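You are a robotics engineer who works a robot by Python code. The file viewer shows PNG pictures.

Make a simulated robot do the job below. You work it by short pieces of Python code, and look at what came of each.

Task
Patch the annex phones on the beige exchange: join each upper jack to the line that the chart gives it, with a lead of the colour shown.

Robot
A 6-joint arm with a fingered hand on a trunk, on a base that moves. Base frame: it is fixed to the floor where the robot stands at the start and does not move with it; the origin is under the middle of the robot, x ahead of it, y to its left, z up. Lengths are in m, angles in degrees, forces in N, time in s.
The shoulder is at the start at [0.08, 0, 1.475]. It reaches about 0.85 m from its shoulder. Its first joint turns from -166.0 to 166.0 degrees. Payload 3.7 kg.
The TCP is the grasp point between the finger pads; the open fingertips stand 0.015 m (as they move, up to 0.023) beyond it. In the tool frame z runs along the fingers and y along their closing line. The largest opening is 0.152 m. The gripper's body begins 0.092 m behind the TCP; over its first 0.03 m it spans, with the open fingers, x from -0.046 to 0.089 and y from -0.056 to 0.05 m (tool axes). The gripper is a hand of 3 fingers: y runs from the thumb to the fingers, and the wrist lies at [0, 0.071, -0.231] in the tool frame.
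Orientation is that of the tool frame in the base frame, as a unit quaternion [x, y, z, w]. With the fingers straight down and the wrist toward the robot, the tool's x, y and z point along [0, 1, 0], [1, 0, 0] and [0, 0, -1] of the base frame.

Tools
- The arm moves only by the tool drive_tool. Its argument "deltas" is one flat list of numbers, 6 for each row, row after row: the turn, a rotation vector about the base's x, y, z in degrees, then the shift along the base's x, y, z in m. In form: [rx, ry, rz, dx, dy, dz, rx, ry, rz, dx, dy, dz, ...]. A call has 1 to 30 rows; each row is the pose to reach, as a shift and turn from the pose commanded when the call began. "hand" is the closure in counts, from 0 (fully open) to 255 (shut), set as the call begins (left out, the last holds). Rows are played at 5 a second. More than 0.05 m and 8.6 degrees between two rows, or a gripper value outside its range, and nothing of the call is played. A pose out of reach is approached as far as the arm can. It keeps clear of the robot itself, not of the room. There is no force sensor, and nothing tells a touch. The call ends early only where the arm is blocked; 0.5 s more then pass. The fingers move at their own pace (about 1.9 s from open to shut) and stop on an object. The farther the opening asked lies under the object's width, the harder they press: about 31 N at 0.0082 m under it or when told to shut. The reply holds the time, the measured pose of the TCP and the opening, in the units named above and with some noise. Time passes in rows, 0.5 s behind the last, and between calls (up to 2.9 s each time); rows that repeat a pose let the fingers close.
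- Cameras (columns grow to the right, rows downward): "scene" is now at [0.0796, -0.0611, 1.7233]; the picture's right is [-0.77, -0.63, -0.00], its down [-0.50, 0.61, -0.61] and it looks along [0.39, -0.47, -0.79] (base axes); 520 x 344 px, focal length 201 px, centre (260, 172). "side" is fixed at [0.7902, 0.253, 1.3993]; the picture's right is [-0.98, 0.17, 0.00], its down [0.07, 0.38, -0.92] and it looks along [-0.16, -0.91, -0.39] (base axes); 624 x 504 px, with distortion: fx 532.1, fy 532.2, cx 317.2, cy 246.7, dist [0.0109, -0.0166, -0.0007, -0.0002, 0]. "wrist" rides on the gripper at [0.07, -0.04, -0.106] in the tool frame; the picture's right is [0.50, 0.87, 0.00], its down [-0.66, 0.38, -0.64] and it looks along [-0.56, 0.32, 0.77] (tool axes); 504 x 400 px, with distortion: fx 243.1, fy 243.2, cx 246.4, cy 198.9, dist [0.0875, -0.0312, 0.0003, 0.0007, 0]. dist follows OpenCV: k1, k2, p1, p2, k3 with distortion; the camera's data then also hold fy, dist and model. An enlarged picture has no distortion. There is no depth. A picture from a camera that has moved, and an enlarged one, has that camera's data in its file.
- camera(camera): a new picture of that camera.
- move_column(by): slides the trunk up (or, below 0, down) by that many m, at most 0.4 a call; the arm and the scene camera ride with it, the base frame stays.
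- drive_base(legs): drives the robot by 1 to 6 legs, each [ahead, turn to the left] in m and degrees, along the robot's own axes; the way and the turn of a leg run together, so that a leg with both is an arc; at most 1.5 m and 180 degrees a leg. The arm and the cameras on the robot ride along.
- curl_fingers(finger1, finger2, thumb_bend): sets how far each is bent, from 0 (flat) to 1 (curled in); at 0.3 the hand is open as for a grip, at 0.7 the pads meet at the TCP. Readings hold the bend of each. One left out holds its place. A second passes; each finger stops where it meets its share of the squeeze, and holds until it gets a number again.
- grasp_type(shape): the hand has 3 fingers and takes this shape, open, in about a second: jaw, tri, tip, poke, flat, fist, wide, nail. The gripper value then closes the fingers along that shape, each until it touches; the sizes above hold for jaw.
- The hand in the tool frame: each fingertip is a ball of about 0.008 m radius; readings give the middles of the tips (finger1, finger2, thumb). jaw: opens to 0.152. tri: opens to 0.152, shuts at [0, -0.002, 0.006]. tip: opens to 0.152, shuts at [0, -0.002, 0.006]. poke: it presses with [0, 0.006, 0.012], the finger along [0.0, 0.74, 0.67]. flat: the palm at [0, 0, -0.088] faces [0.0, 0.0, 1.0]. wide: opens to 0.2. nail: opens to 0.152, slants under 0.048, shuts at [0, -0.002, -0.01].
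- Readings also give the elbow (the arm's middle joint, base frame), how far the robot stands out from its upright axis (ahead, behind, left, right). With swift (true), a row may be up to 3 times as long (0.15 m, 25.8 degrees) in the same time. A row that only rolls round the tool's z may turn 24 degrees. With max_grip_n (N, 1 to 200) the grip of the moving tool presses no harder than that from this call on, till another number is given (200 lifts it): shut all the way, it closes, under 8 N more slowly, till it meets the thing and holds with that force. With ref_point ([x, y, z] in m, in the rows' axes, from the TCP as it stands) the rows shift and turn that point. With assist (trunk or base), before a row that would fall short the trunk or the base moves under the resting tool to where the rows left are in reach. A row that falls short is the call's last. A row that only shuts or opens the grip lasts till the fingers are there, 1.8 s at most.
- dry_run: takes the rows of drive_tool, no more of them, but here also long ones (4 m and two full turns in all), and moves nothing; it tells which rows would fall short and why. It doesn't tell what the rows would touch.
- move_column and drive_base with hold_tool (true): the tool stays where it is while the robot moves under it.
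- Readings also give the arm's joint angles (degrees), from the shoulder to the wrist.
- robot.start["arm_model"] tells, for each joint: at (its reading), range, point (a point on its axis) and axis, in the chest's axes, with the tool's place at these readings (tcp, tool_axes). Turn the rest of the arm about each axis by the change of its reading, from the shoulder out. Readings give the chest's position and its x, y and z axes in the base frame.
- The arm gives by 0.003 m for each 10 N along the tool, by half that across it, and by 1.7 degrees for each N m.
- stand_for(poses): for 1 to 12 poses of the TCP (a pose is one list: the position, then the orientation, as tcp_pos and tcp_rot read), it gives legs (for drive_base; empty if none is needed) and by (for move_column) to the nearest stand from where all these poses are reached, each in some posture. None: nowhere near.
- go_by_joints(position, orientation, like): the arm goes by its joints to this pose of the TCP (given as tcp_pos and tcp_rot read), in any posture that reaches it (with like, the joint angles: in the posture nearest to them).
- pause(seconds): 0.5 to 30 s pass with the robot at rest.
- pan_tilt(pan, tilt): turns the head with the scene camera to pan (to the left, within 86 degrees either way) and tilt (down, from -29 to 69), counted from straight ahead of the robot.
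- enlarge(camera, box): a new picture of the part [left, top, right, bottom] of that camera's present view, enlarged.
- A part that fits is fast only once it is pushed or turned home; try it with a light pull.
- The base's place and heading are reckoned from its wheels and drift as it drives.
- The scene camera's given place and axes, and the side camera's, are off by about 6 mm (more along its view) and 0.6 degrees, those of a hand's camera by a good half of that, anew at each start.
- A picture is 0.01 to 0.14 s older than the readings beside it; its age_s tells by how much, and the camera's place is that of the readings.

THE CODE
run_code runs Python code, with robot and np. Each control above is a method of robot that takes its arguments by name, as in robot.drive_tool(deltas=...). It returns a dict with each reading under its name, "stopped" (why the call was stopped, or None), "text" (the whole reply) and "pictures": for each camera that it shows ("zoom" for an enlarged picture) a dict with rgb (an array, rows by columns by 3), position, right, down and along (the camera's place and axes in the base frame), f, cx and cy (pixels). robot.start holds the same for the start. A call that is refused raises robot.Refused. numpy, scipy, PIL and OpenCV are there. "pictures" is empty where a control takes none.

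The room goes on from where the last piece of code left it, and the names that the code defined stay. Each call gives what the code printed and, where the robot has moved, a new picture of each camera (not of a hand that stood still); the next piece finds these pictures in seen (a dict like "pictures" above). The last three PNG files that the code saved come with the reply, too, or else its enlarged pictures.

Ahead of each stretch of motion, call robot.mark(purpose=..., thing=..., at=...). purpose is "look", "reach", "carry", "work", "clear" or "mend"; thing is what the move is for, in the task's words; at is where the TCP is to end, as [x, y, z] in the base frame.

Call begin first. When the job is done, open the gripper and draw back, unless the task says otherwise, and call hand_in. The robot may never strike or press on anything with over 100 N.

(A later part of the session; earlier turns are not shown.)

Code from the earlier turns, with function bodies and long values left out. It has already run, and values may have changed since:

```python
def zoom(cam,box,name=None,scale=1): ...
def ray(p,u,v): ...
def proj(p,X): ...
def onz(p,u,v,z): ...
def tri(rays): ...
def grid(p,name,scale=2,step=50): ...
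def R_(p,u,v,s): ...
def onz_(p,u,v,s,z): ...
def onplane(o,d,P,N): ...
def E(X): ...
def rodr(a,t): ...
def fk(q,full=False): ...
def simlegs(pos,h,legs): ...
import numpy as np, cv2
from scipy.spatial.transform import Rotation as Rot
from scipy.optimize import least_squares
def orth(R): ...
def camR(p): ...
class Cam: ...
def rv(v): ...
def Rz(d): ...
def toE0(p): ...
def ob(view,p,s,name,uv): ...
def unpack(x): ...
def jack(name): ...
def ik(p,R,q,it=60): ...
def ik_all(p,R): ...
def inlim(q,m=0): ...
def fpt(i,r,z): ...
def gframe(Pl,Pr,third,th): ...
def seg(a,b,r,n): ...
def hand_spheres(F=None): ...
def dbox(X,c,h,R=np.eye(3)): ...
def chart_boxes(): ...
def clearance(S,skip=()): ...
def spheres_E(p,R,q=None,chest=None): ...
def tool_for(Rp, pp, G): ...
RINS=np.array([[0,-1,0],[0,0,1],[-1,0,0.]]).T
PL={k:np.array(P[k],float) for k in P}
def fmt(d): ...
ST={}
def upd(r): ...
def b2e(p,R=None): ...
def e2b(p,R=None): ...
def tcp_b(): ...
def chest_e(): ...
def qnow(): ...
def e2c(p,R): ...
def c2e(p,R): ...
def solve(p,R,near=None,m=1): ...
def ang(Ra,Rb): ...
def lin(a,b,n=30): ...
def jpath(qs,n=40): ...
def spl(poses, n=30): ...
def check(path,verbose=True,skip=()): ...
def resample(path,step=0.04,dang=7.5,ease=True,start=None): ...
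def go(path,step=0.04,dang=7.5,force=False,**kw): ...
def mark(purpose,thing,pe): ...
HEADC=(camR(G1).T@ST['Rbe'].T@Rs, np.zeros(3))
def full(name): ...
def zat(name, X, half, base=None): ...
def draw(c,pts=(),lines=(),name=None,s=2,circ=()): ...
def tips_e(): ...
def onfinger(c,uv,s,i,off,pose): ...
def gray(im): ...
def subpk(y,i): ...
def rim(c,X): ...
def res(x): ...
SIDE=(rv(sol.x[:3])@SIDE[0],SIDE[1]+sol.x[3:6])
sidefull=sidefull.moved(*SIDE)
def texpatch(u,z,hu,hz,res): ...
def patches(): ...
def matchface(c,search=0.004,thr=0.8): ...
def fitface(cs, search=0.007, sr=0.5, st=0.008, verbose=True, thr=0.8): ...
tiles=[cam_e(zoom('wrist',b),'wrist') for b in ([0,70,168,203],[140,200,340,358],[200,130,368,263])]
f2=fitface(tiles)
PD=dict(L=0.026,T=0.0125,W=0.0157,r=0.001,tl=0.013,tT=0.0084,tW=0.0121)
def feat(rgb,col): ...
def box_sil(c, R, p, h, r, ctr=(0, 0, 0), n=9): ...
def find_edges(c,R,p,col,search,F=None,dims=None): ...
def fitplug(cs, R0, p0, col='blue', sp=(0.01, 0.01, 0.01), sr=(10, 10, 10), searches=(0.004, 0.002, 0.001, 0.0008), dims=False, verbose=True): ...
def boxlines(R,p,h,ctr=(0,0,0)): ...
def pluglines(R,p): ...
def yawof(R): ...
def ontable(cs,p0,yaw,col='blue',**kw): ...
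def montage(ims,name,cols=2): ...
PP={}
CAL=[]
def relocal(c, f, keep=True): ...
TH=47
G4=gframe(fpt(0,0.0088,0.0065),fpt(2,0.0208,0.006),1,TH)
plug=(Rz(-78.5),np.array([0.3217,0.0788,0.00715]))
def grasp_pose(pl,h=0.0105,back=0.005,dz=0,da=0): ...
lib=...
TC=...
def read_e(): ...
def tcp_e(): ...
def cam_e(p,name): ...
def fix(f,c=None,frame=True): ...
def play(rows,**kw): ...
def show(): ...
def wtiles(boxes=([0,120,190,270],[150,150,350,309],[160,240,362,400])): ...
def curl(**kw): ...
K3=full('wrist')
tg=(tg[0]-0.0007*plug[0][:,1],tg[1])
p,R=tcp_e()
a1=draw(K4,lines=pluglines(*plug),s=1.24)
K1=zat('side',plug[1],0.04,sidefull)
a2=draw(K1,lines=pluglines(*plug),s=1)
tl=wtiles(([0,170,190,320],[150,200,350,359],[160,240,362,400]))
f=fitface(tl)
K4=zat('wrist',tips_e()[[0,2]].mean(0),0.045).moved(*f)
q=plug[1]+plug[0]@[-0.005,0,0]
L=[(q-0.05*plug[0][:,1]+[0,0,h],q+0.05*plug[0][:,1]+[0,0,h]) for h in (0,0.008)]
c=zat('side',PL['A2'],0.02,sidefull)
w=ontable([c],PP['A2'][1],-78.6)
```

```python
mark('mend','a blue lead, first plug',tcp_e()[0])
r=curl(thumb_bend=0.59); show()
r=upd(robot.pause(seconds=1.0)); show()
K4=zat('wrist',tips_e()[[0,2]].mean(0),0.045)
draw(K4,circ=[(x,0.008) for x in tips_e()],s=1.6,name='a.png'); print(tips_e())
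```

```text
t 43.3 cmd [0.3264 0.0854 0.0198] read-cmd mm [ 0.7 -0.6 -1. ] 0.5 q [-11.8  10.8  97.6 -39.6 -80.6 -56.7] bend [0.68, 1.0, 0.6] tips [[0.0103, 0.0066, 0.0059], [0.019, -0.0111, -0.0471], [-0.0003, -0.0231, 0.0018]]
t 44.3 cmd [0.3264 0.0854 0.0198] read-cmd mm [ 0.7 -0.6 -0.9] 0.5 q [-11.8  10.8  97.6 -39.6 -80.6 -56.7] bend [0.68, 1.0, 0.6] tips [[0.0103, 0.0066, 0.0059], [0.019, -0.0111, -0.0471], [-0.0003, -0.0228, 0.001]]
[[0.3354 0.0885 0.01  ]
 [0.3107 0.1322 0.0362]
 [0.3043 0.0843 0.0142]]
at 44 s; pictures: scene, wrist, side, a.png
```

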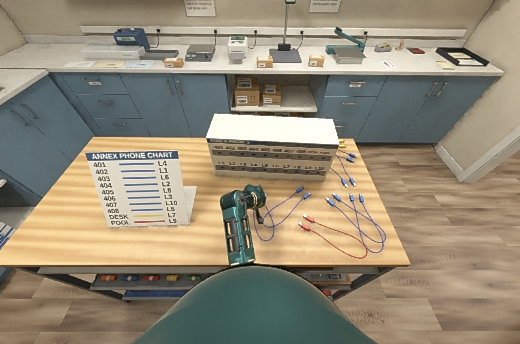

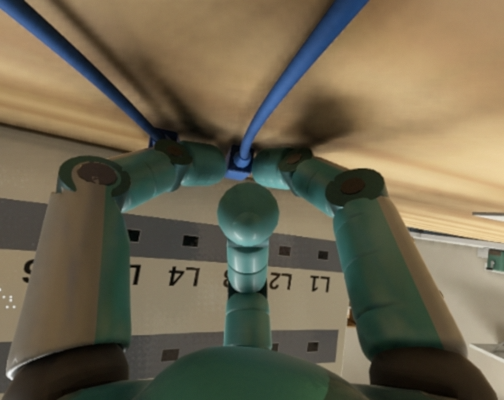

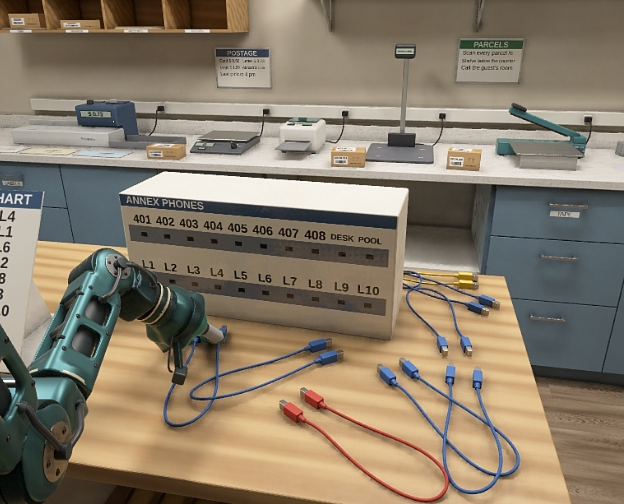

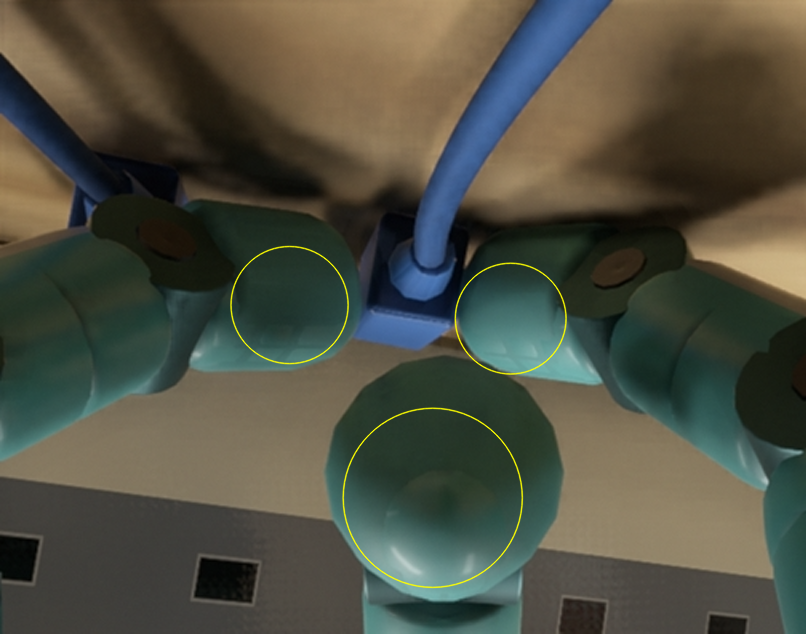

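```python
r=curl(finger1=0.65,thumb_bend=0.57); show()
p,R=tcp_e(); r=play([(p+[0,0,0.008],R),(p+[0,0,0.02],R)]); show()
r=upd(robot.pause(seconds=1.5)); show()
K4=zat('wrist',tips_e()[[0,2]].mean(0)-[0,0,0.008],0.045)
draw(K4,circ=[(x,0.008) for x in tips_e()],s=1.6,name='a.png'); print(tips_e())
```

```text
t 45.3 cmd [0.3264 0.0854 0.0198] read-cmd mm [ 0.5 -0.8  0.8] 0.3 q [-11.8  10.8  97.7 -39.6 -80.7 -56.8] bend [0.65, 1.0, 0.57] tips [[0.0156, 0.0089, 0.0058], [0.019, -0.0111, -0.0471], [-0.0009, -0.0279, 0.0019]]
t 46.2 cmd [0.3264 0.0854 0.0398] read-cmd mm [ 1.3 -0.4 -0.6] 0.5 q [-12.   11.5 101.2 -39.3 -84.  -59.3] bend [0.64, 1.0, 0.57] tips [[0.017, 0.0102, 0.0073], [0.019, -0.0111, -0.0471], [-0.0009, -0.0279, 0.0019]]
t 47.7 cmd [0.3264 0.0854 0.0398] read-cmd mm [ 1.4 -0.7 -0.8] 0.5 q [-12.   11.5 101.1 -39.3 -84.  -59.3] bend [0.65, 1.0, 0.57] tips [[0.0158, 0.0095, 0.0073], [0.019, -0.0111, -0.0471], [-0.0009, -0.0279, 0.0019]]
[[0.3393 0.0914 0.0259]
 [0.3107 0.1322 0.0562]
 [0.2994 0.0832 0.0328]]
at 48 s; pictures: scene, wrist, side, a.png
```

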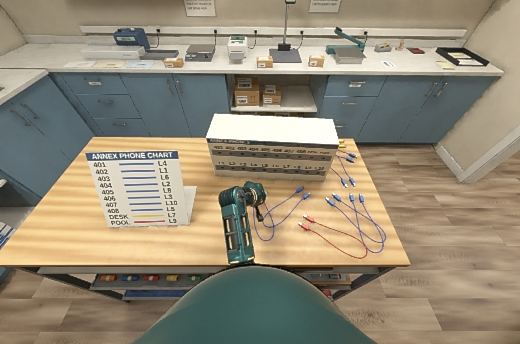

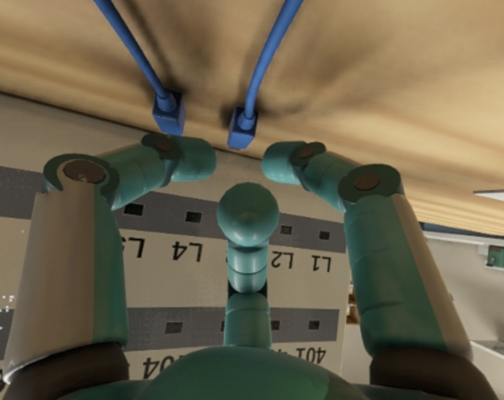

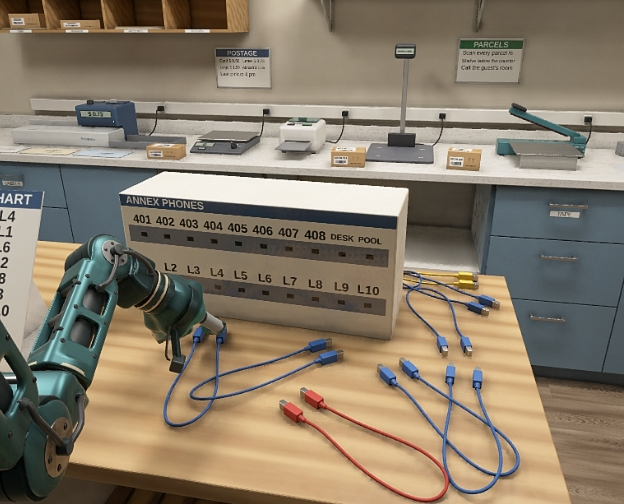

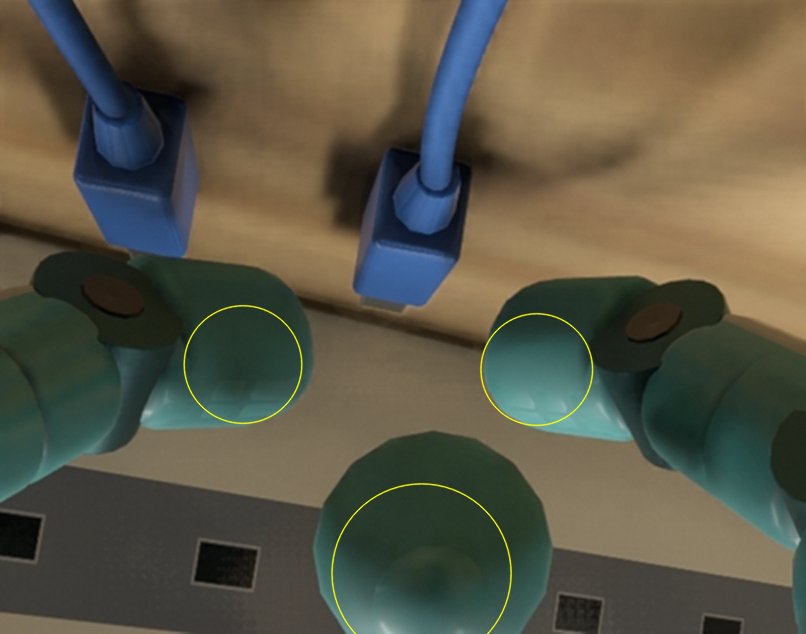

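```python
r=curl(finger2=0.82); show()
r=upd(robot.pause(seconds=1.0)); show()
K4=zat('wrist',tips_e()[[0,2]].mean(0)-[0,0,0.0],0.06)
draw(K4,circ=[(x,0.008) for x in tips_e()],s=1.6,name='a.png'); print(tips_e())
```

```text
t 48.9 cmd [0.3264 0.0854 0.0398] read-cmd mm [ 1.4 -0.7 -0.8] 0.5 q [-12.   11.5 101.1 -39.3 -84.  -59.3] bend [0.65, 0.83, 0.57] tips [[0.0158, 0.0095, 0.0073], [0.0104, -0.0066, -0.0151], [-0.0009, -0.0279, 0.0019]]
t 49.9 cmd [0.3264 0.0854 0.0398] read-cmd mm [ 1.4 -0.7 -0.8] 0.5 q [-12.   11.5 101.1 -39.3 -84.  -59.3] bend [0.65, 0.82, 0.56] tips [[0.0158, 0.0095, 0.0073], [0.0103, -0.0065, -0.0123], [-0.0002, -0.0356, 0.0063]]
[[0.3393 0.0914 0.0259]
 [0.3196 0.1014 0.0395]
 [0.2927 0.0804 0.0276]]
at 50 s; pictures: scene, wrist, side, a.png
```

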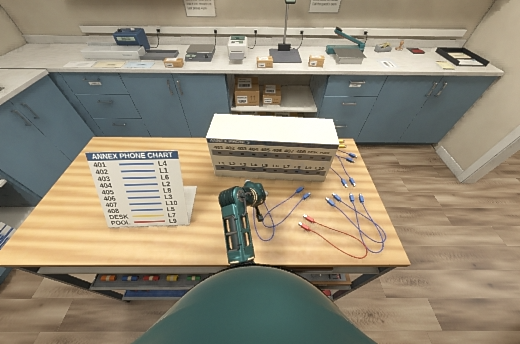

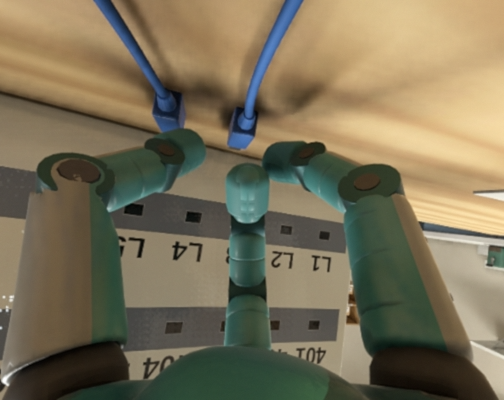

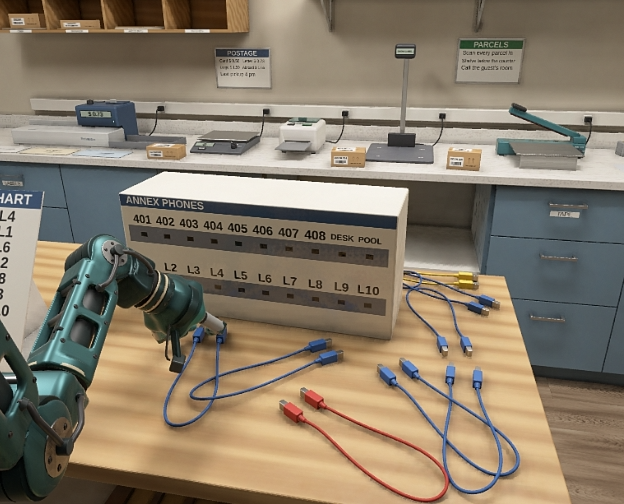

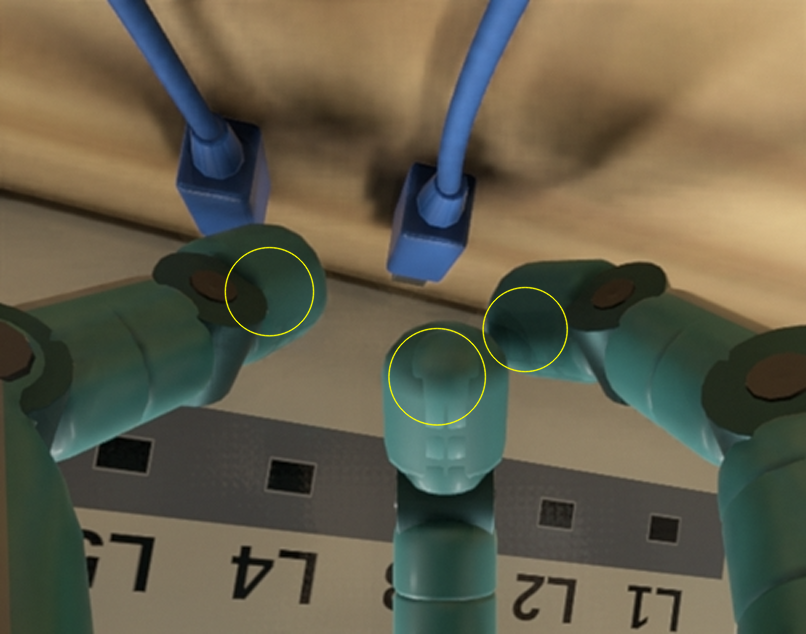

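```python
r=curl(finger1=0.655,thumb_bend=0.62); show()
for i in range(2):
    r=upd(robot.pause(seconds=1.0)); show()
```

```text
t 50.8 cmd [0.3264 0.0854 0.0398] read-cmd mm [ 1.4 -0.7 -0.8] 0.5 q [-12.   11.5 101.1 -39.3 -84.  -59.3] bend [0.65, 0.82, 0.62] tips [[0.0158, 0.0095, 0.0073], [0.0103, -0.0065, -0.0123], [-0.0002, -0.0243, 0.0067]]
t 51.8 cmd [0.3264 0.0854 0.0398] read-cmd mm [ 1.4 -0.7 -0.8] 0.5 q [-12.   11.5 101.1 -39.3 -84.  -59.3] bend [0.65, 0.82, 0.62] tips [[0.0158, 0.0095, 0.0073], [0.0103, -0.0065, -0.0123], [-0.0002, -0.0243, 0.0067]]
t 52.8 cmd [0.3264 0.0854 0.0398] read-cmd mm [ 1.4 -0.7 -0.8] 0.5 q [-12.   11.5 101.1 -39.3 -84.  -59.3] bend [0.65, 0.82, 0.62] tips [[0.0158, 0.0095, 0.0073], [0.0103, -0.0065, -0.0123], [-0.0002, -0.0243, 0.0067]]
at 53 s; pictures: scene, wrist, side
```

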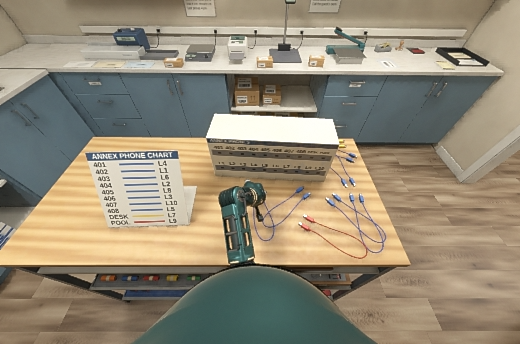

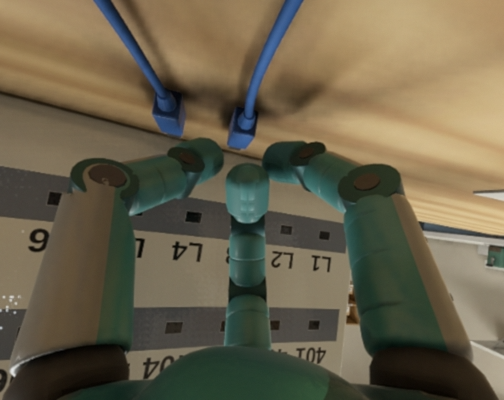

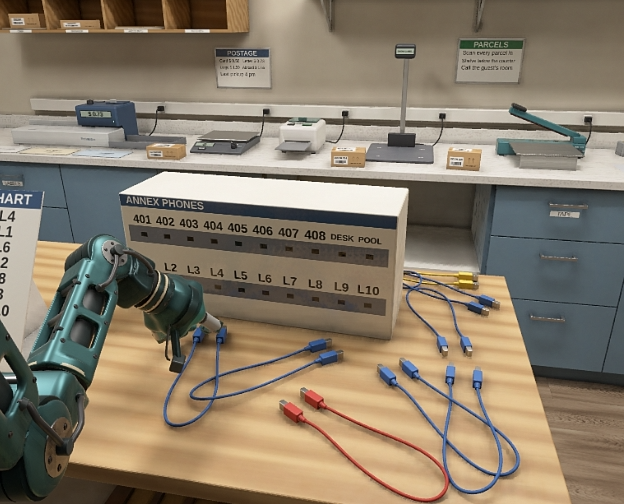

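```python
G4=gframe(fpt(0,0.012,0.0065),fpt(2,0.018,0.0065),1,TH)
tl=wtiles(); f=fitface(tl); fix(f,tl[0])
K4=zat('wrist',plug[1],0.025)
w=fitplug([K4],plug[0],plug[1],sp=(0.001,0.005,0.001),sr=(0.5,0.5,2)); print(w[1],yawof(w[0]))
plug=(Rz(yawof(w[0])),w[1])
tg=grasp_pose(plug,h=0.0107); tg=(tg[0]-0.0008*plug[0][:,1],tg[1])
mark('reach','a blue lead, first plug',tg[0])
p,R=tcp_e(); print(tg[0]-p,ang(R,tg[1]))
r=play([(p+(tg[0]-p)*[1,1,0.3],tg[1]),(p+(tg[0]-p)*[1,1,0.7],tg[1]),tg]); show()
K4=zat('wrist',tips_e()[[0,2]].mean(0),0.028); a1=draw(K4,lines=pluglines(*plug),circ=[(x,0.008) for x in tips_e()],s=1.24); print(tips_e())
montage([a1],'a.png')
```

```text
face: n 19 inl 15 med 1.04 rot [0.31 0.03 0.21] shift mm [ 0.27 -0.01  0.09]
plug: n [45] inl 44 med 0.2 rot [-0.3  0.2 -0.5] shift mm [ 1.44  0.1  -0.89] 
[0.3221 0.0774 0.0063] -78.98490772048243
[-0.0034 -0.003  -0.0188] 7.224195457848281
t 53.8 cmd [0.3237 0.0827 0.0204] read-cmd mm [-1.2  1.6 -0.3] 0.6 q [-11.5  11.8  97.2 -38.1 -84.5 -51.6] bend [0.65, 0.82, 0.62] tips [[0.0158, 0.0095, 0.0073], [0.0103, -0.0065, -0.0123], [-0.0002, -0.0243, 0.0067]]
[[0.3381 0.0875 0.0075]
 [0.3186 0.0992 0.02  ]
 [0.3015 0.08   0.0089]]
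at 54 s; pictures: scene, wrist, side, a.png
```

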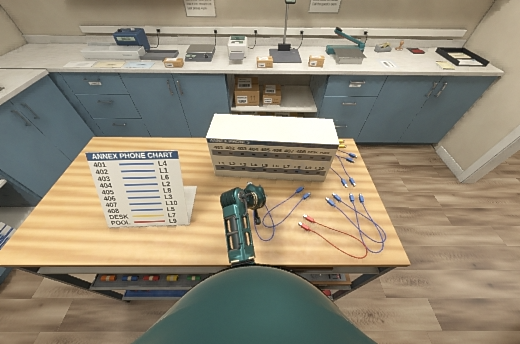

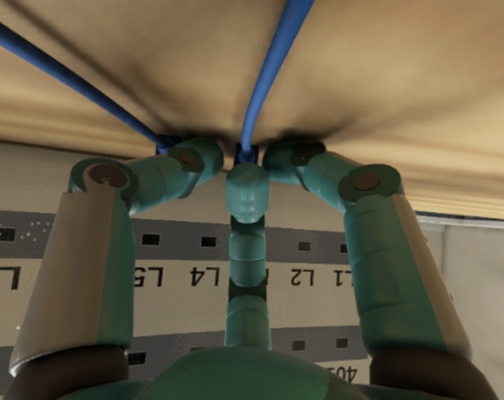

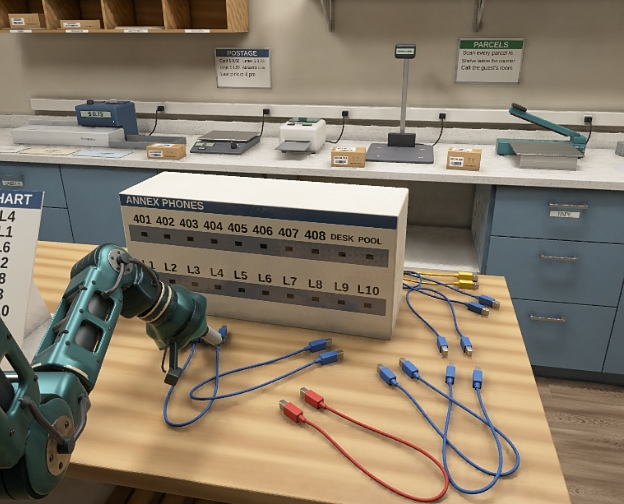

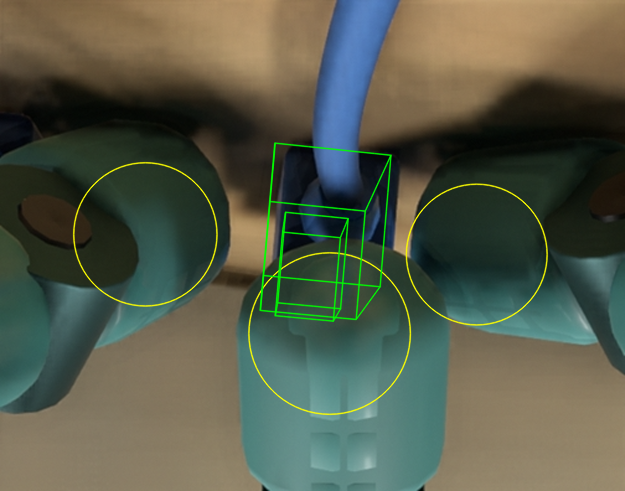

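```python
p,R=tcp_e(); r=play([(p+0.0016*plug[0][:,1],R)]); 
r=curl(finger1=0.74,thumb_bend=0.70); show()
K4=zat('wrist',tips_e()[[0,2]].mean(0),0.028); a1=draw(K4,lines=pluglines(*plug),circ=[(x,0.008) for x in tips_e()],s=1.24); print(tips_e())
mark('carry','blue lead to jack L1',jack('L1')+[0,0.03,0])
p,R=tcp_e(); r=play([(p+[0,0,0.008],R),(p+[0,0.002,0.02],R),(p+[0,0.006,0.035],R)]); show()
K5=zat('wrist',tips_e()[[0,2]].mean(0),0.028); a2=draw(K5,circ=[(x,0.008) for x in tips_e()],s=1.24); print(tips_e())
K1=zat('side',tips_e()[[0,2]].mean(0),0.045,sidefull); a3=draw(K1,s=1)
K2=zat('scene',tips_e()[[0,2]].mean(0),0.06); a4=draw(K2,s=1.2)
montage([a1,a2,a3,a4],'a.png')
```

```text
t 55.4 cmd [0.3253 0.083  0.0204] read-cmd mm [-2.2  1.3  2.3] 0.3 q [-11.9  12.   97.1 -38.4 -85.  -51. ] bend [0.64, 0.82, 0.7] tips [[0.0158, 0.0089, 0.0081], [0.0103, -0.0065, -0.0123], [0.0, -0.008, 0.0069]]
[[0.3392 0.0873 0.0068]
 [0.3202 0.0995 0.02  ]
 [0.3187 0.0788 0.0133]]
t 56.4 cmd [0.3253 0.089  0.0554] read-cmd mm [ 0.3  0.6 -0. ] 0.3 q [-12.3  12.6 103.9 -38.5 -91.1 -55.4] bend [0.64, 0.82, 0.7] tips [[0.0158, 0.0089, 0.0081], [0.0106, -0.0062, -0.0132], [-0.0004, -0.0074, 0.0074]]
[[0.3392 0.0933 0.0418]
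 [0.3204 0.1064 0.0555]
 [0.3192 0.0841 0.0484]]
at 56 s; pictures: scene, wrist, side, a.png
```

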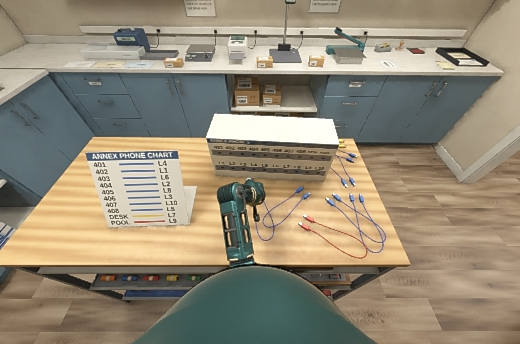

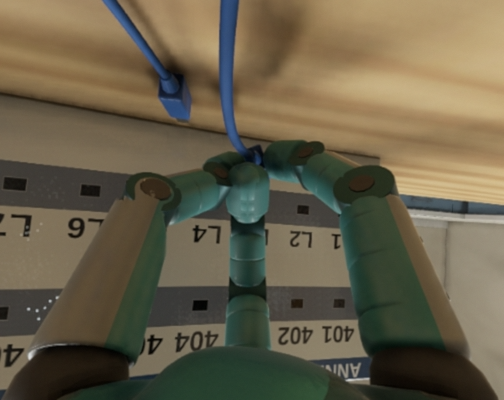

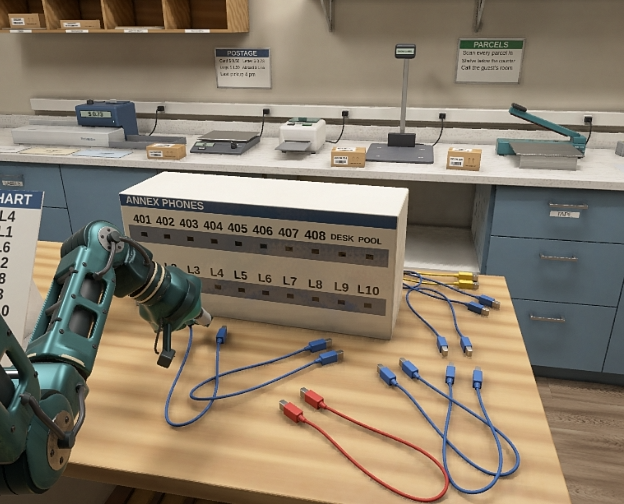

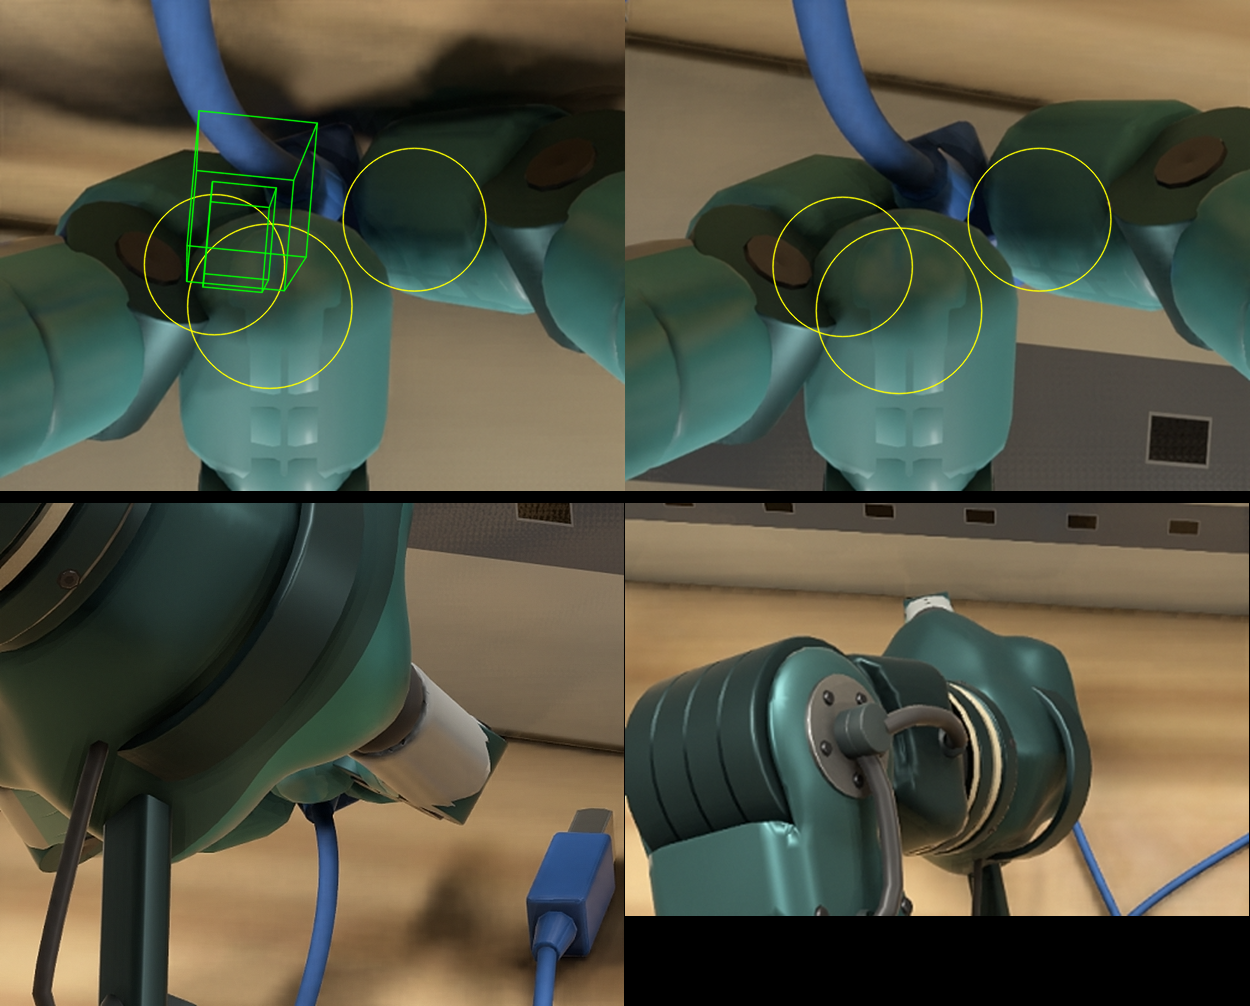

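```python
tp=np.array(ST['r']['fingertips']); Gc=gframe(tp[0],tp[2],1,TH); print(Gc)
pre=tool_for(RINS,jack('L1')+[0,0.075,0.01],Gc)
p,R=tcp_e(); mid=lin((p,R),pre,2)[0]; mid=(mid[0]+[0,0.01,0.02],mid[1])
r=go(spl([mid,pre])); show()
pc=tips_e()[[0,2]].mean(0); print(pc)
K3=full('wrist'); tl=wtiles(([150,150,350,309],[140,0,340,159],[160,240,362,400],[330,0,504,140])); f=fitface(tl); 
K5=zat('wrist',pc,0.028); a2=draw(K5,s=1.24)
K1=zat('side',pc,0.06,sidefull); a3=draw(K1,s=1)
K2=zat('scene',pc,0.05); a4=draw(K2,s=1.2)
montage([a2,a3,a4],'a.png')
```

```text
(array([[-0.4994,  0.7046, -0.5041],
       [ 0.465 ,  0.709 ,  0.5303],
       [ 0.731 ,  0.0304, -0.6817]]), array([0.0077, 0.0007, 0.0077]))
ok qmin [ -12.   13.   74.  -37. -102.  -55.] qmax [  6.  16. 107.  64. -75. -29.] end [  5.  15.  74.  64. -75. -33.] jump 1.9 {'table': 16, 'exch': 62, 'chart': 94}
t 60.1 cmd [0.4452 0.0772 0.0663] read-cmd mm [0.5 1.7 1.1] 0.5 q [  5.2  14.3  74.4  64.1 -74.9 -33.1] bend [0.64, 0.82, 0.7] tips [[0.0158, 0.0089, 0.0081], [0.0106, -0.0062, -0.0132], [-0.0004, -0.0074, 0.0074]]
[0.454  0.075  0.0725]
face: n 9 inl 7 med 0.52 rot [-2.24  0.   -0.33] shift mm [-0.32  1.01 -8.75]
at 60 s; pictures: scene, wrist, side, a.png
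```

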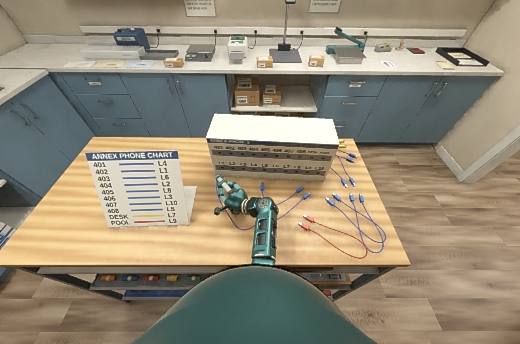

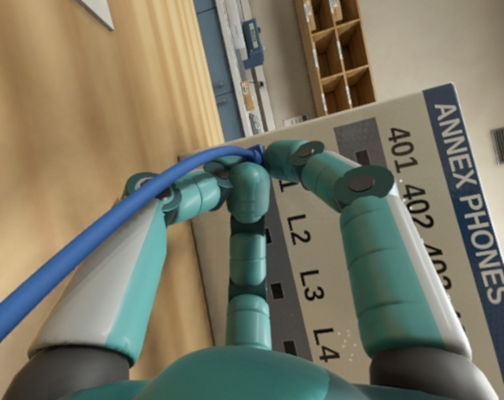

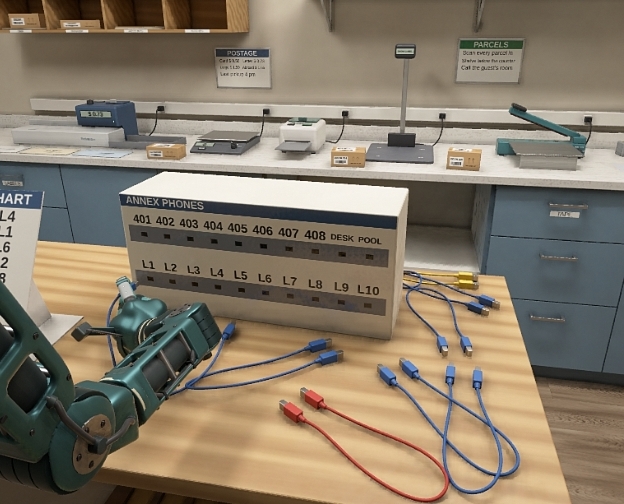

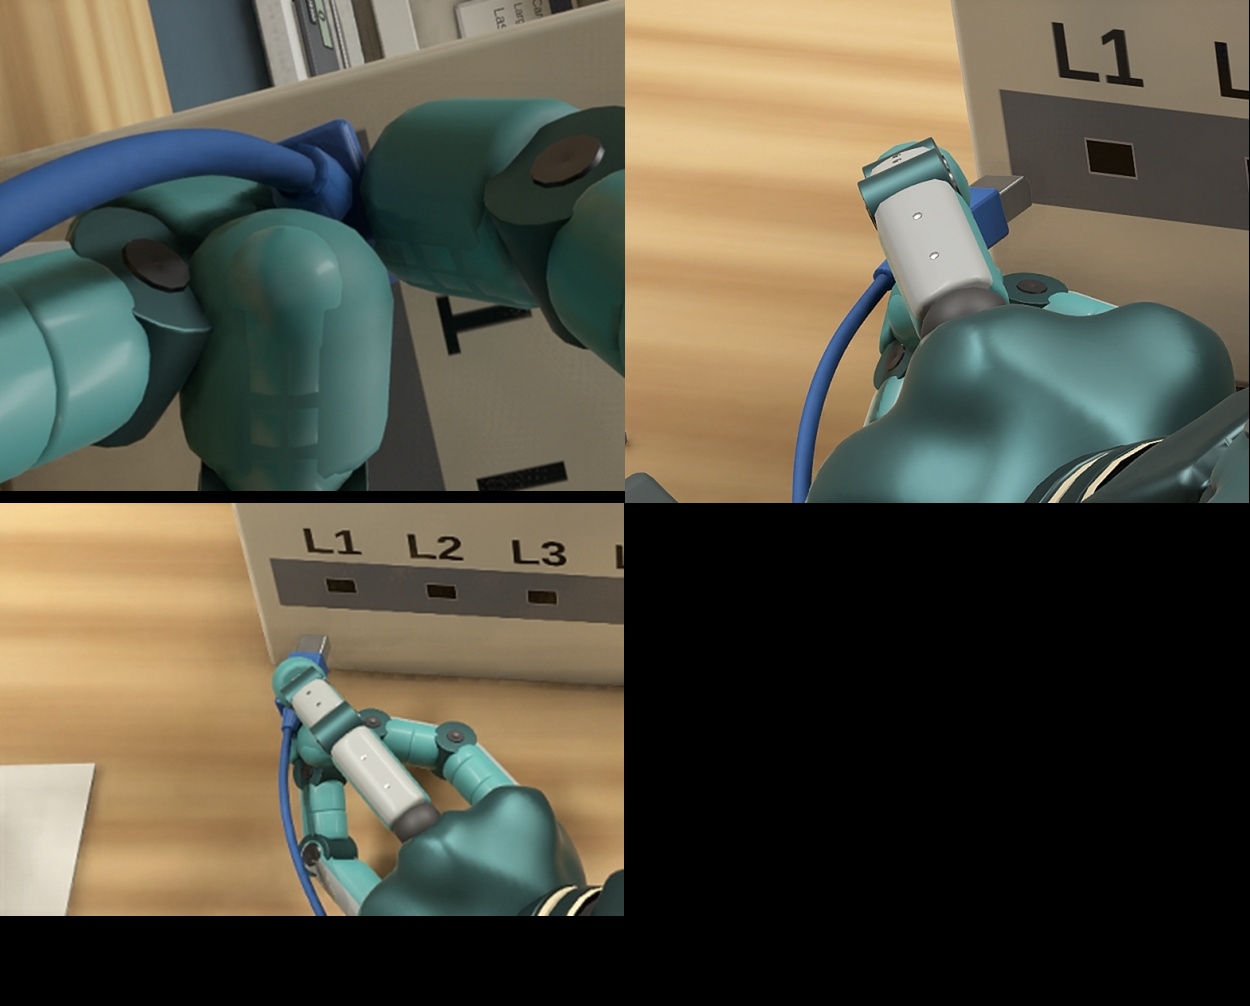

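```python
tl=wtiles(([330,90,504,228],[260,200,440,343],[230,257,410,400],[354,200,504,319])); f=fitface(tl); print([m[0] for c,m in ST['lastM']])
hs=[zat('scene',[u,0,0.12],0.085) for u in (0.39,0.15)]; fh=fitface(hs)
ss=[zat('side',[u,0,0.12],0.085,sidefull) for u in (0.39,0.1)]; fs=fitface(ss)
pc=tips_e()[[0,2]].mean(0)
K1=zat('side',pc+[0,-0.02,0],0.025,sidefull); K2=zat('scene',pc+[0,-0.02,0],0.02).moved(*fh); K5=zat('wrist',pc,0.02)
g=(RINS,pc+RINS@[0.005,0,-0.003])
montage([draw(K1,lines=pluglines(*g),s=1),draw(K1,s=1),draw(K2,lines=pluglines(*g),s=2.4)[150:650,310:930],draw(K2,s=2.4)[150:650,310:930]],'a.png')
print(K1.f,K2.f)
```

```text
face: n 18 inl 16 med 0.38 rot [-0.34 -0.02 -0.58] shift mm [ 0.47  0.69 -1.76]
['a401', 'b401', 'a402', 'ban', 'ban', 'ban', 'aL2', 'bL2', 'jL3', 'aL3', 'bL3', 'jL3', 'aL3', 'bL3', 'aL4', 'bL4', 'ban', 'ban']
face: n 63 inl 63 med 0.78 rot [-0.42 -0.04 -0.29] shift mm [-1.46  8.23 -5.56]
face: n 48 inl 48 med 0.35 rot [-0.03  0.   -0.02] shift mm [ 0.25  0.41 -0.39]
4248.9 1611.3
at 60 s; pictures: a.png
```

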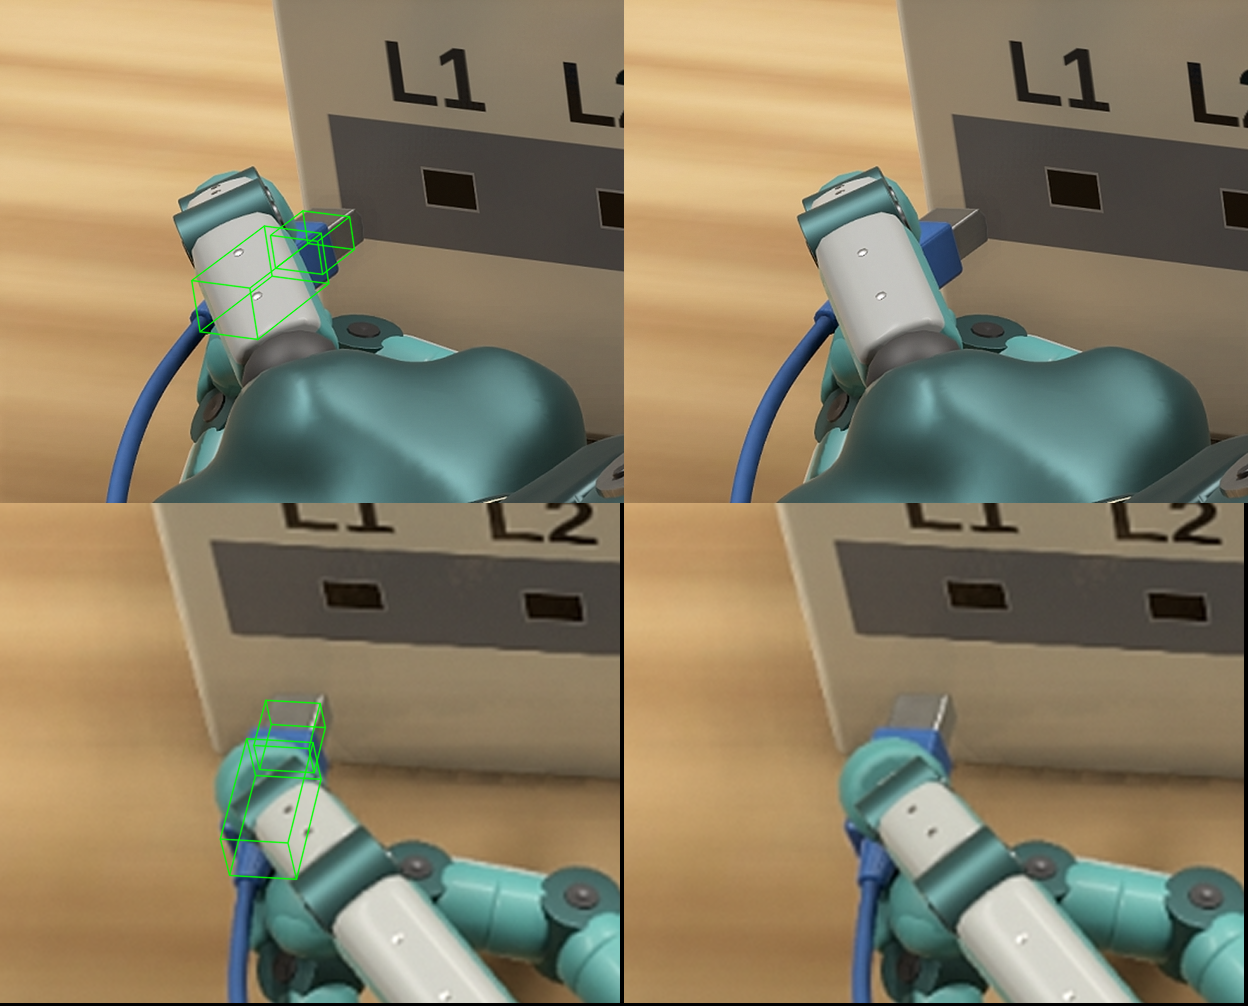

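```python
fix(f,tl[0]); show()
pose=tcp_e()
def dsp(u,v): return ((u+310)/2.4,(v-503+150)/2.4)
print('f2 joints',[onfinger(K2,dsp(*uv),1,1,off,pose) for uv,off in [((417,868),0.009),((577,893),0.010)]],'thumb',[onfinger(K2,dsp(282,970),1,2,0.009,pose)])
lib=r'''
from scipy.spatial import ConvexHull
def finger_pts(tips):
    F=[]
    for i,t in enumerate(np.array(tips)):
        r=float(t@fpt(i,1,0))
        if t[2]>-0.002: F.append([(0.036,-0.088),(0.045+0.5*(r-0.008),-0.040-0.15*(r-0.008)),(r+0.018-0.15*(r-0.008),-0.008),(r,t[2])])
        else: F.append([(0.036,-0.088),(0.043,-0.040),(r+0.022,t[2]-0.002),(r,t[2])])
    return F
def hand_now():
    S=hand_spheres(finger_pts(ST['r']['fingertips'])); p,R=tcp_e(); return np.c_[S[:,:3]@R.T+p,S[:,3]]
def hidden(c,X,S,m=0.003):
    d=X-c.t; L=np.linalg.norm(d); d=d/L; v=S[:,:3]-c.t; s=v@d
    return bool(np.any((s<L)&(s>0.03)&(np.linalg.norm(v-s[:,None]*d,axis=1)<S[:,3]+m)))
def tip_sil(c,R,p):
    d=PD; a0=d['L']/2; cl=R.T@(c.t-p); out=[]
    Vt=np.array([(a,s*t,k*w) for a,t,w in [(a0,d['tT']/2,d['tW']/2),(a0+d['tl']-0.0024,d['tT']/2,d['tW']/2),(a0+d['tl'],d['tT']/2-0.0022,d['tW']/2-0.0005)] for s,k in[(1,1),(1,-1),(-1,-1),(-1,1)]])
    uv=c.proj(Vt@R.T+p); hv=ConvexHull(uv).vertices; cen=Vt.mean(0)
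    for i,j in zip(hv,np.roll(hv,-1)):
        if i<4 and j<4: continue
        e=Vt[j]-Vt[i]; L=np.linalg.norm(e)
        if L<0.003: continue
        N=np.cross(e,cl-Vt[i]); N/=np.linalg.norm(N); N*=np.sign(N@(Vt[i]-cen))
        for s in np.linspace(0.15,0.85,max(3,int(L/0.0013))):
            q=Vt[i]+e*s; v=cl-q
            if v[0]<0:
                h=q+v*(a0-q[0])/v[0]
                if abs(h[1])<d['T']/2+0.001 and abs(h[2])<d['W']/2+0.001: continue
            out.append((q,N,e/L))
    return out
def cone_sil(c,R,p):
    cl=R.T@(c.t-p); out=[]
    if np.hypot(cl[1],cl[2])<0.4*abs(cl[0]): return out
    N=np.array([0,-cl[2],cl[1]]); N/=np.linalg.norm(N)
    for sg in(-1,1):
        for s in np.linspace(0.15,0.9,6): out.append((np.array([-PD['L']/2-0.010*s,0,0])+sg*N*(0.0041-0.0013*s),sg*N,np.array([1.,0,0])))
    return out
def find_edges(c,R,p,col,search,F=None,dims=None):
    d=dims or PD; F=feat(c.rgb,col) if F is None else F; out=[]; H,W=F.shape
    x=cv2.GaussianBlur(c.rgb.astype(np.float32),(0,0),0.7); teal=((x[...,1]-x[...,0])/(x.sum(-1)+30)>0.045)&(x[...,1]>x[...,2]*0.93)
    S=hand_now() if np.linalg.norm(c.t-p)>0.3 else None
    L_=[(q,N,np.eye(3)[ax],0) for q,N,ax in box_sil(c,R,p,np.array([d['L'],d['T'],d['W']])/2,d['r'])]+[(*z,0) for z in cone_sil(c,R,p)]
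    if search<=0.0011 and ST.get('usetip',True): L_+=[(*z,1) for z in tip_sil(c,R,p)]
    samp=lambda im,P:cv2.remap(im,(P[:,0]-0.5).astype(np.float32)[None],(P[:,1]-0.5).astype(np.float32)[None],cv2.INTER_LINEAR)[0]
    for q,N,T,kind in L_:
        X=R@q+p
        if S is not None and hidden(c,X,S,0.001): continue
        uv=c.proj(np.array([X,X+R@N*1e-3,X+R@T*1e-3])); e=uv[2]-uv[0]; pp=c.f/c.depth(X)[0]
        if np.linalg.norm(e)<0.08*pp*1e-3: continue
        e/=np.linalg.norm(e); nn=np.array([-e[1],e[0]])
        if nn@(uv[1]-uv[0])<0: nn=-nn
        L=max(5,search*pp+4); s=np.arange(-L,L+0.01,0.5); P=uv[0]+s[:,None]*nn
        if P.min()<1 or P[:,0].max()>W-2 or P[:,1].max()>H-2: continue
        y=samp(F,P); k=6
        if kind==1:
            I=sum(samp(x,P+e*o) for o in(-1.5,0,1.5))/3; g=np.linalg.norm(I[4:]-I[:-4],axis=1); g=np.r_[0,0,g,0,0]
            gw=g*np.exp(-0.5*(s/max(1.5,0.0006*pp))**2); i=int(np.argmax(gw[3:-3]))+3
            while 3<i<len(g)-4 and max(g[i-1],g[i+1])>g[i]: i+=1 if g[i+1]>g[i-1] else -1
            j=P[i].astype(int)
            if g[i]<9 or y[max(0,i-4):i+5].max()>0.04 or teal[j[1],j[0]]: continue
            out.append((q,N,uv[0]+(s[0]+0.5*subpk(g,i))*nn,nn,pp,1.6)); continue
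        cr=np.where((y[:-1]>0.03)&(y[1:]<=0.03))[0]
        if not len(cr): continue
        i=cr[np.argmin(np.abs(s[cr]))]
        if i<k or i+k+1>=len(y): continue
        a,b=y[i-k:i-k+3].mean(),y[i+k-1:i+k+2].mean()
        if a<0.06 or b>0.025: continue
        j=P[i+k].astype(int)
        if teal[j[1],j[0]] and not (ST.get('tealok') and S is None): continue
        I=samp(x,P[i-k:i+k+2]); dv=I[:2].mean(0)-I[-2:].mean(0); w=np.clip((I-I[-2:].mean(0))@dv/(dv@dv),0,1)
        out.append((q,N,uv[0]+(s[i-k]-0.25+0.5*w.sum())*nn,nn,pp,1.0))
    return out
def fitplug(cs,R0,p0,col='blue',sp=(0.01,0.01,0.01),sr=(10,10,10),searches=(0.004,0.002,0.001,0.0008),verbose=True):
    x=np.zeros(6); Fs=[feat(c.rgb,col) for c in cs]; sp=np.array(sp); sr=np.radians(sr)
    def pose(x): return R0@rv(x[:3]),p0+R0@x[3:6]
    for s_ in searches:
        R,p=pose(x)
        Ed=[(c,find_edges(c,R,p,col,s_,F)) for c,F in zip(cs,Fs)]; Ed=[(c,[np.array(z) for z in zip(*e)]) for c,e in Ed if len(e)>2]
        if not Ed: return None
        def res(x):
            R,p=pose(x); o=[((c.proj(q@R.T+p)-uv)*nn).sum(1)/np.maximum(0.5,pp*0.00010)/wt for c,(q,N,uv,nn,pp,wt) in Ed]
            return np.r_[np.concatenate(o),x[:3]/sr,x[3:6]/sp]
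        def loss(z):
            rho=np.empty((3,len(z))); k=2.0**2 if s_<0.0015 else 6.0**2; t=1+z/k
            rho[0]=k*np.log(t); rho[1]=1/t; rho[2]=-1/(k*t*t); rho[0,-6:]=z[-6:]; rho[1,-6:]=1; rho[2,-6:]=0; return rho
        sol=least_squares(res,x,loss=loss,x_scale=np.r_[np.minimum(sr,0.02),np.minimum(sp,0.001)]); x=sol.x
    e=np.abs(sol.fun[:-6]); R,p=pose(x); ST['lastE']=Ed
    if verbose: print('plug: n',[len(z[1][0]) for z in Ed],'inl',int((e<2.5).sum()),'med',round(float(np.median(e)),2),'rot',np.degrees(x[:3]).round(1),'shift mm',(x[3:6]*1e3).round(2))
    return R,p
def crop(c,X,half,lines=(),size=400,edges=True,pts=()):
    # a square view about X with overlays
    u,v=c.proj(X)[0]; h=half*c.f/c.depth(X)[0]; s=size/2/h
    M=np.array([[s,0,size/2-u*s+0.5*s-0.5],[0,s,size/2-v*s+0.5*s-0.5]])
    im=cv2.warpAffine(c.rgb,M,(size,size),flags=cv2.INTER_CUBIC)
    I=lambda uv:tuple(int(round(x*16)) for x in ((uv-[u,v])*s+size/2-0.5))
    ov=im.copy()
    for a,b in lines:
        uv=c.proj(np.array([a,b]))
        if np.abs(uv).max()<20000: cv2.line(ov,I(uv[0]),I(uv[1]),(0,255,0),1,cv2.LINE_AA,4)
    im=cv2.addWeighted(ov,0.55,im,0.45,0)
    if edges:
        for cc,e in ST.get('lastE',[]):
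            if cc.rgb is c.rgb:
                for uv in e[2]: cv2.circle(im,I(uv),20,(255,0,255),-1,cv2.LINE_AA,4)
    for Y in pts: cv2.circle(im,I(c.proj(np.array(Y,float))[0]),36,(255,255,0),-1,cv2.LINE_AA,4)
    return im
def jackrect(j):
    X=jack(j); C=[X+[a*0.0068,0,b*0.0049] for a,b in[(1,1),(1,-1),(-1,-1),(-1,1)]]; return [(C[i],C[(i+1)%4]) for i in range(4)]
'''
open('lib6.py','w').write(lib); exec(lib)
K5=K5.moved(*f)
g=(RINS,pc+RINS@[0.008,0,-0.002])
for cs in ([K1,K2],[K1,K2,K5]):
    w=fitplug(cs,*g,sp=(0.004,0.003,0.004),sr=(8,8,8)); print(w[1],w[1]+w[0]@[0.026,0,0],Rot.from_matrix(RINS.T@w[0]).as_rotvec(degrees=True))
montage([crop(c,w[1],h,pluglines(*w),size=600) for c,h in((K1,0.028),(K2,0.03),(K5,0.016))],'a.png',cols=2)
```

```text
t 60.1 cmd [0.4444 0.0776 0.0653] read-cmd mm [0.7 0.6 1.1] 0.2 q [  5.2  14.3  74.4  64.1 -74.9 -33.1] bend [0.64, 0.82, 0.7] tips [[0.0158, 0.0089, 0.0081], [0.0106, -0.0062, -0.0132], [-0.0004, -0.0074, 0.0074]]
f2 joints [array([ 0.0101, -0.0171]), array([ 0.0356, -0.0394])] thumb [array([ 0.0199, -0.0129])]
plug: n [37, 54] inl 88 med 0.44 rot [-7.5 -3.   0.6] shift mm [ 0.51  0.57 -0.96]
[0.457  0.0665 0.0731] [0.4556 0.0405 0.0734] [-7.4646 -3.0291  0.6046]
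plug: n [37, 55, 16] inl 103 med 0.55 rot [-7.1 -3.4  0.3] shift mm [ 0.32  0.79 -0.91]
[0.4569 0.0667 0.0733] [0.4554 0.0407 0.0735] [-7.1112 -3.3504  0.3423]
at 60 s; pictures: a.png
```

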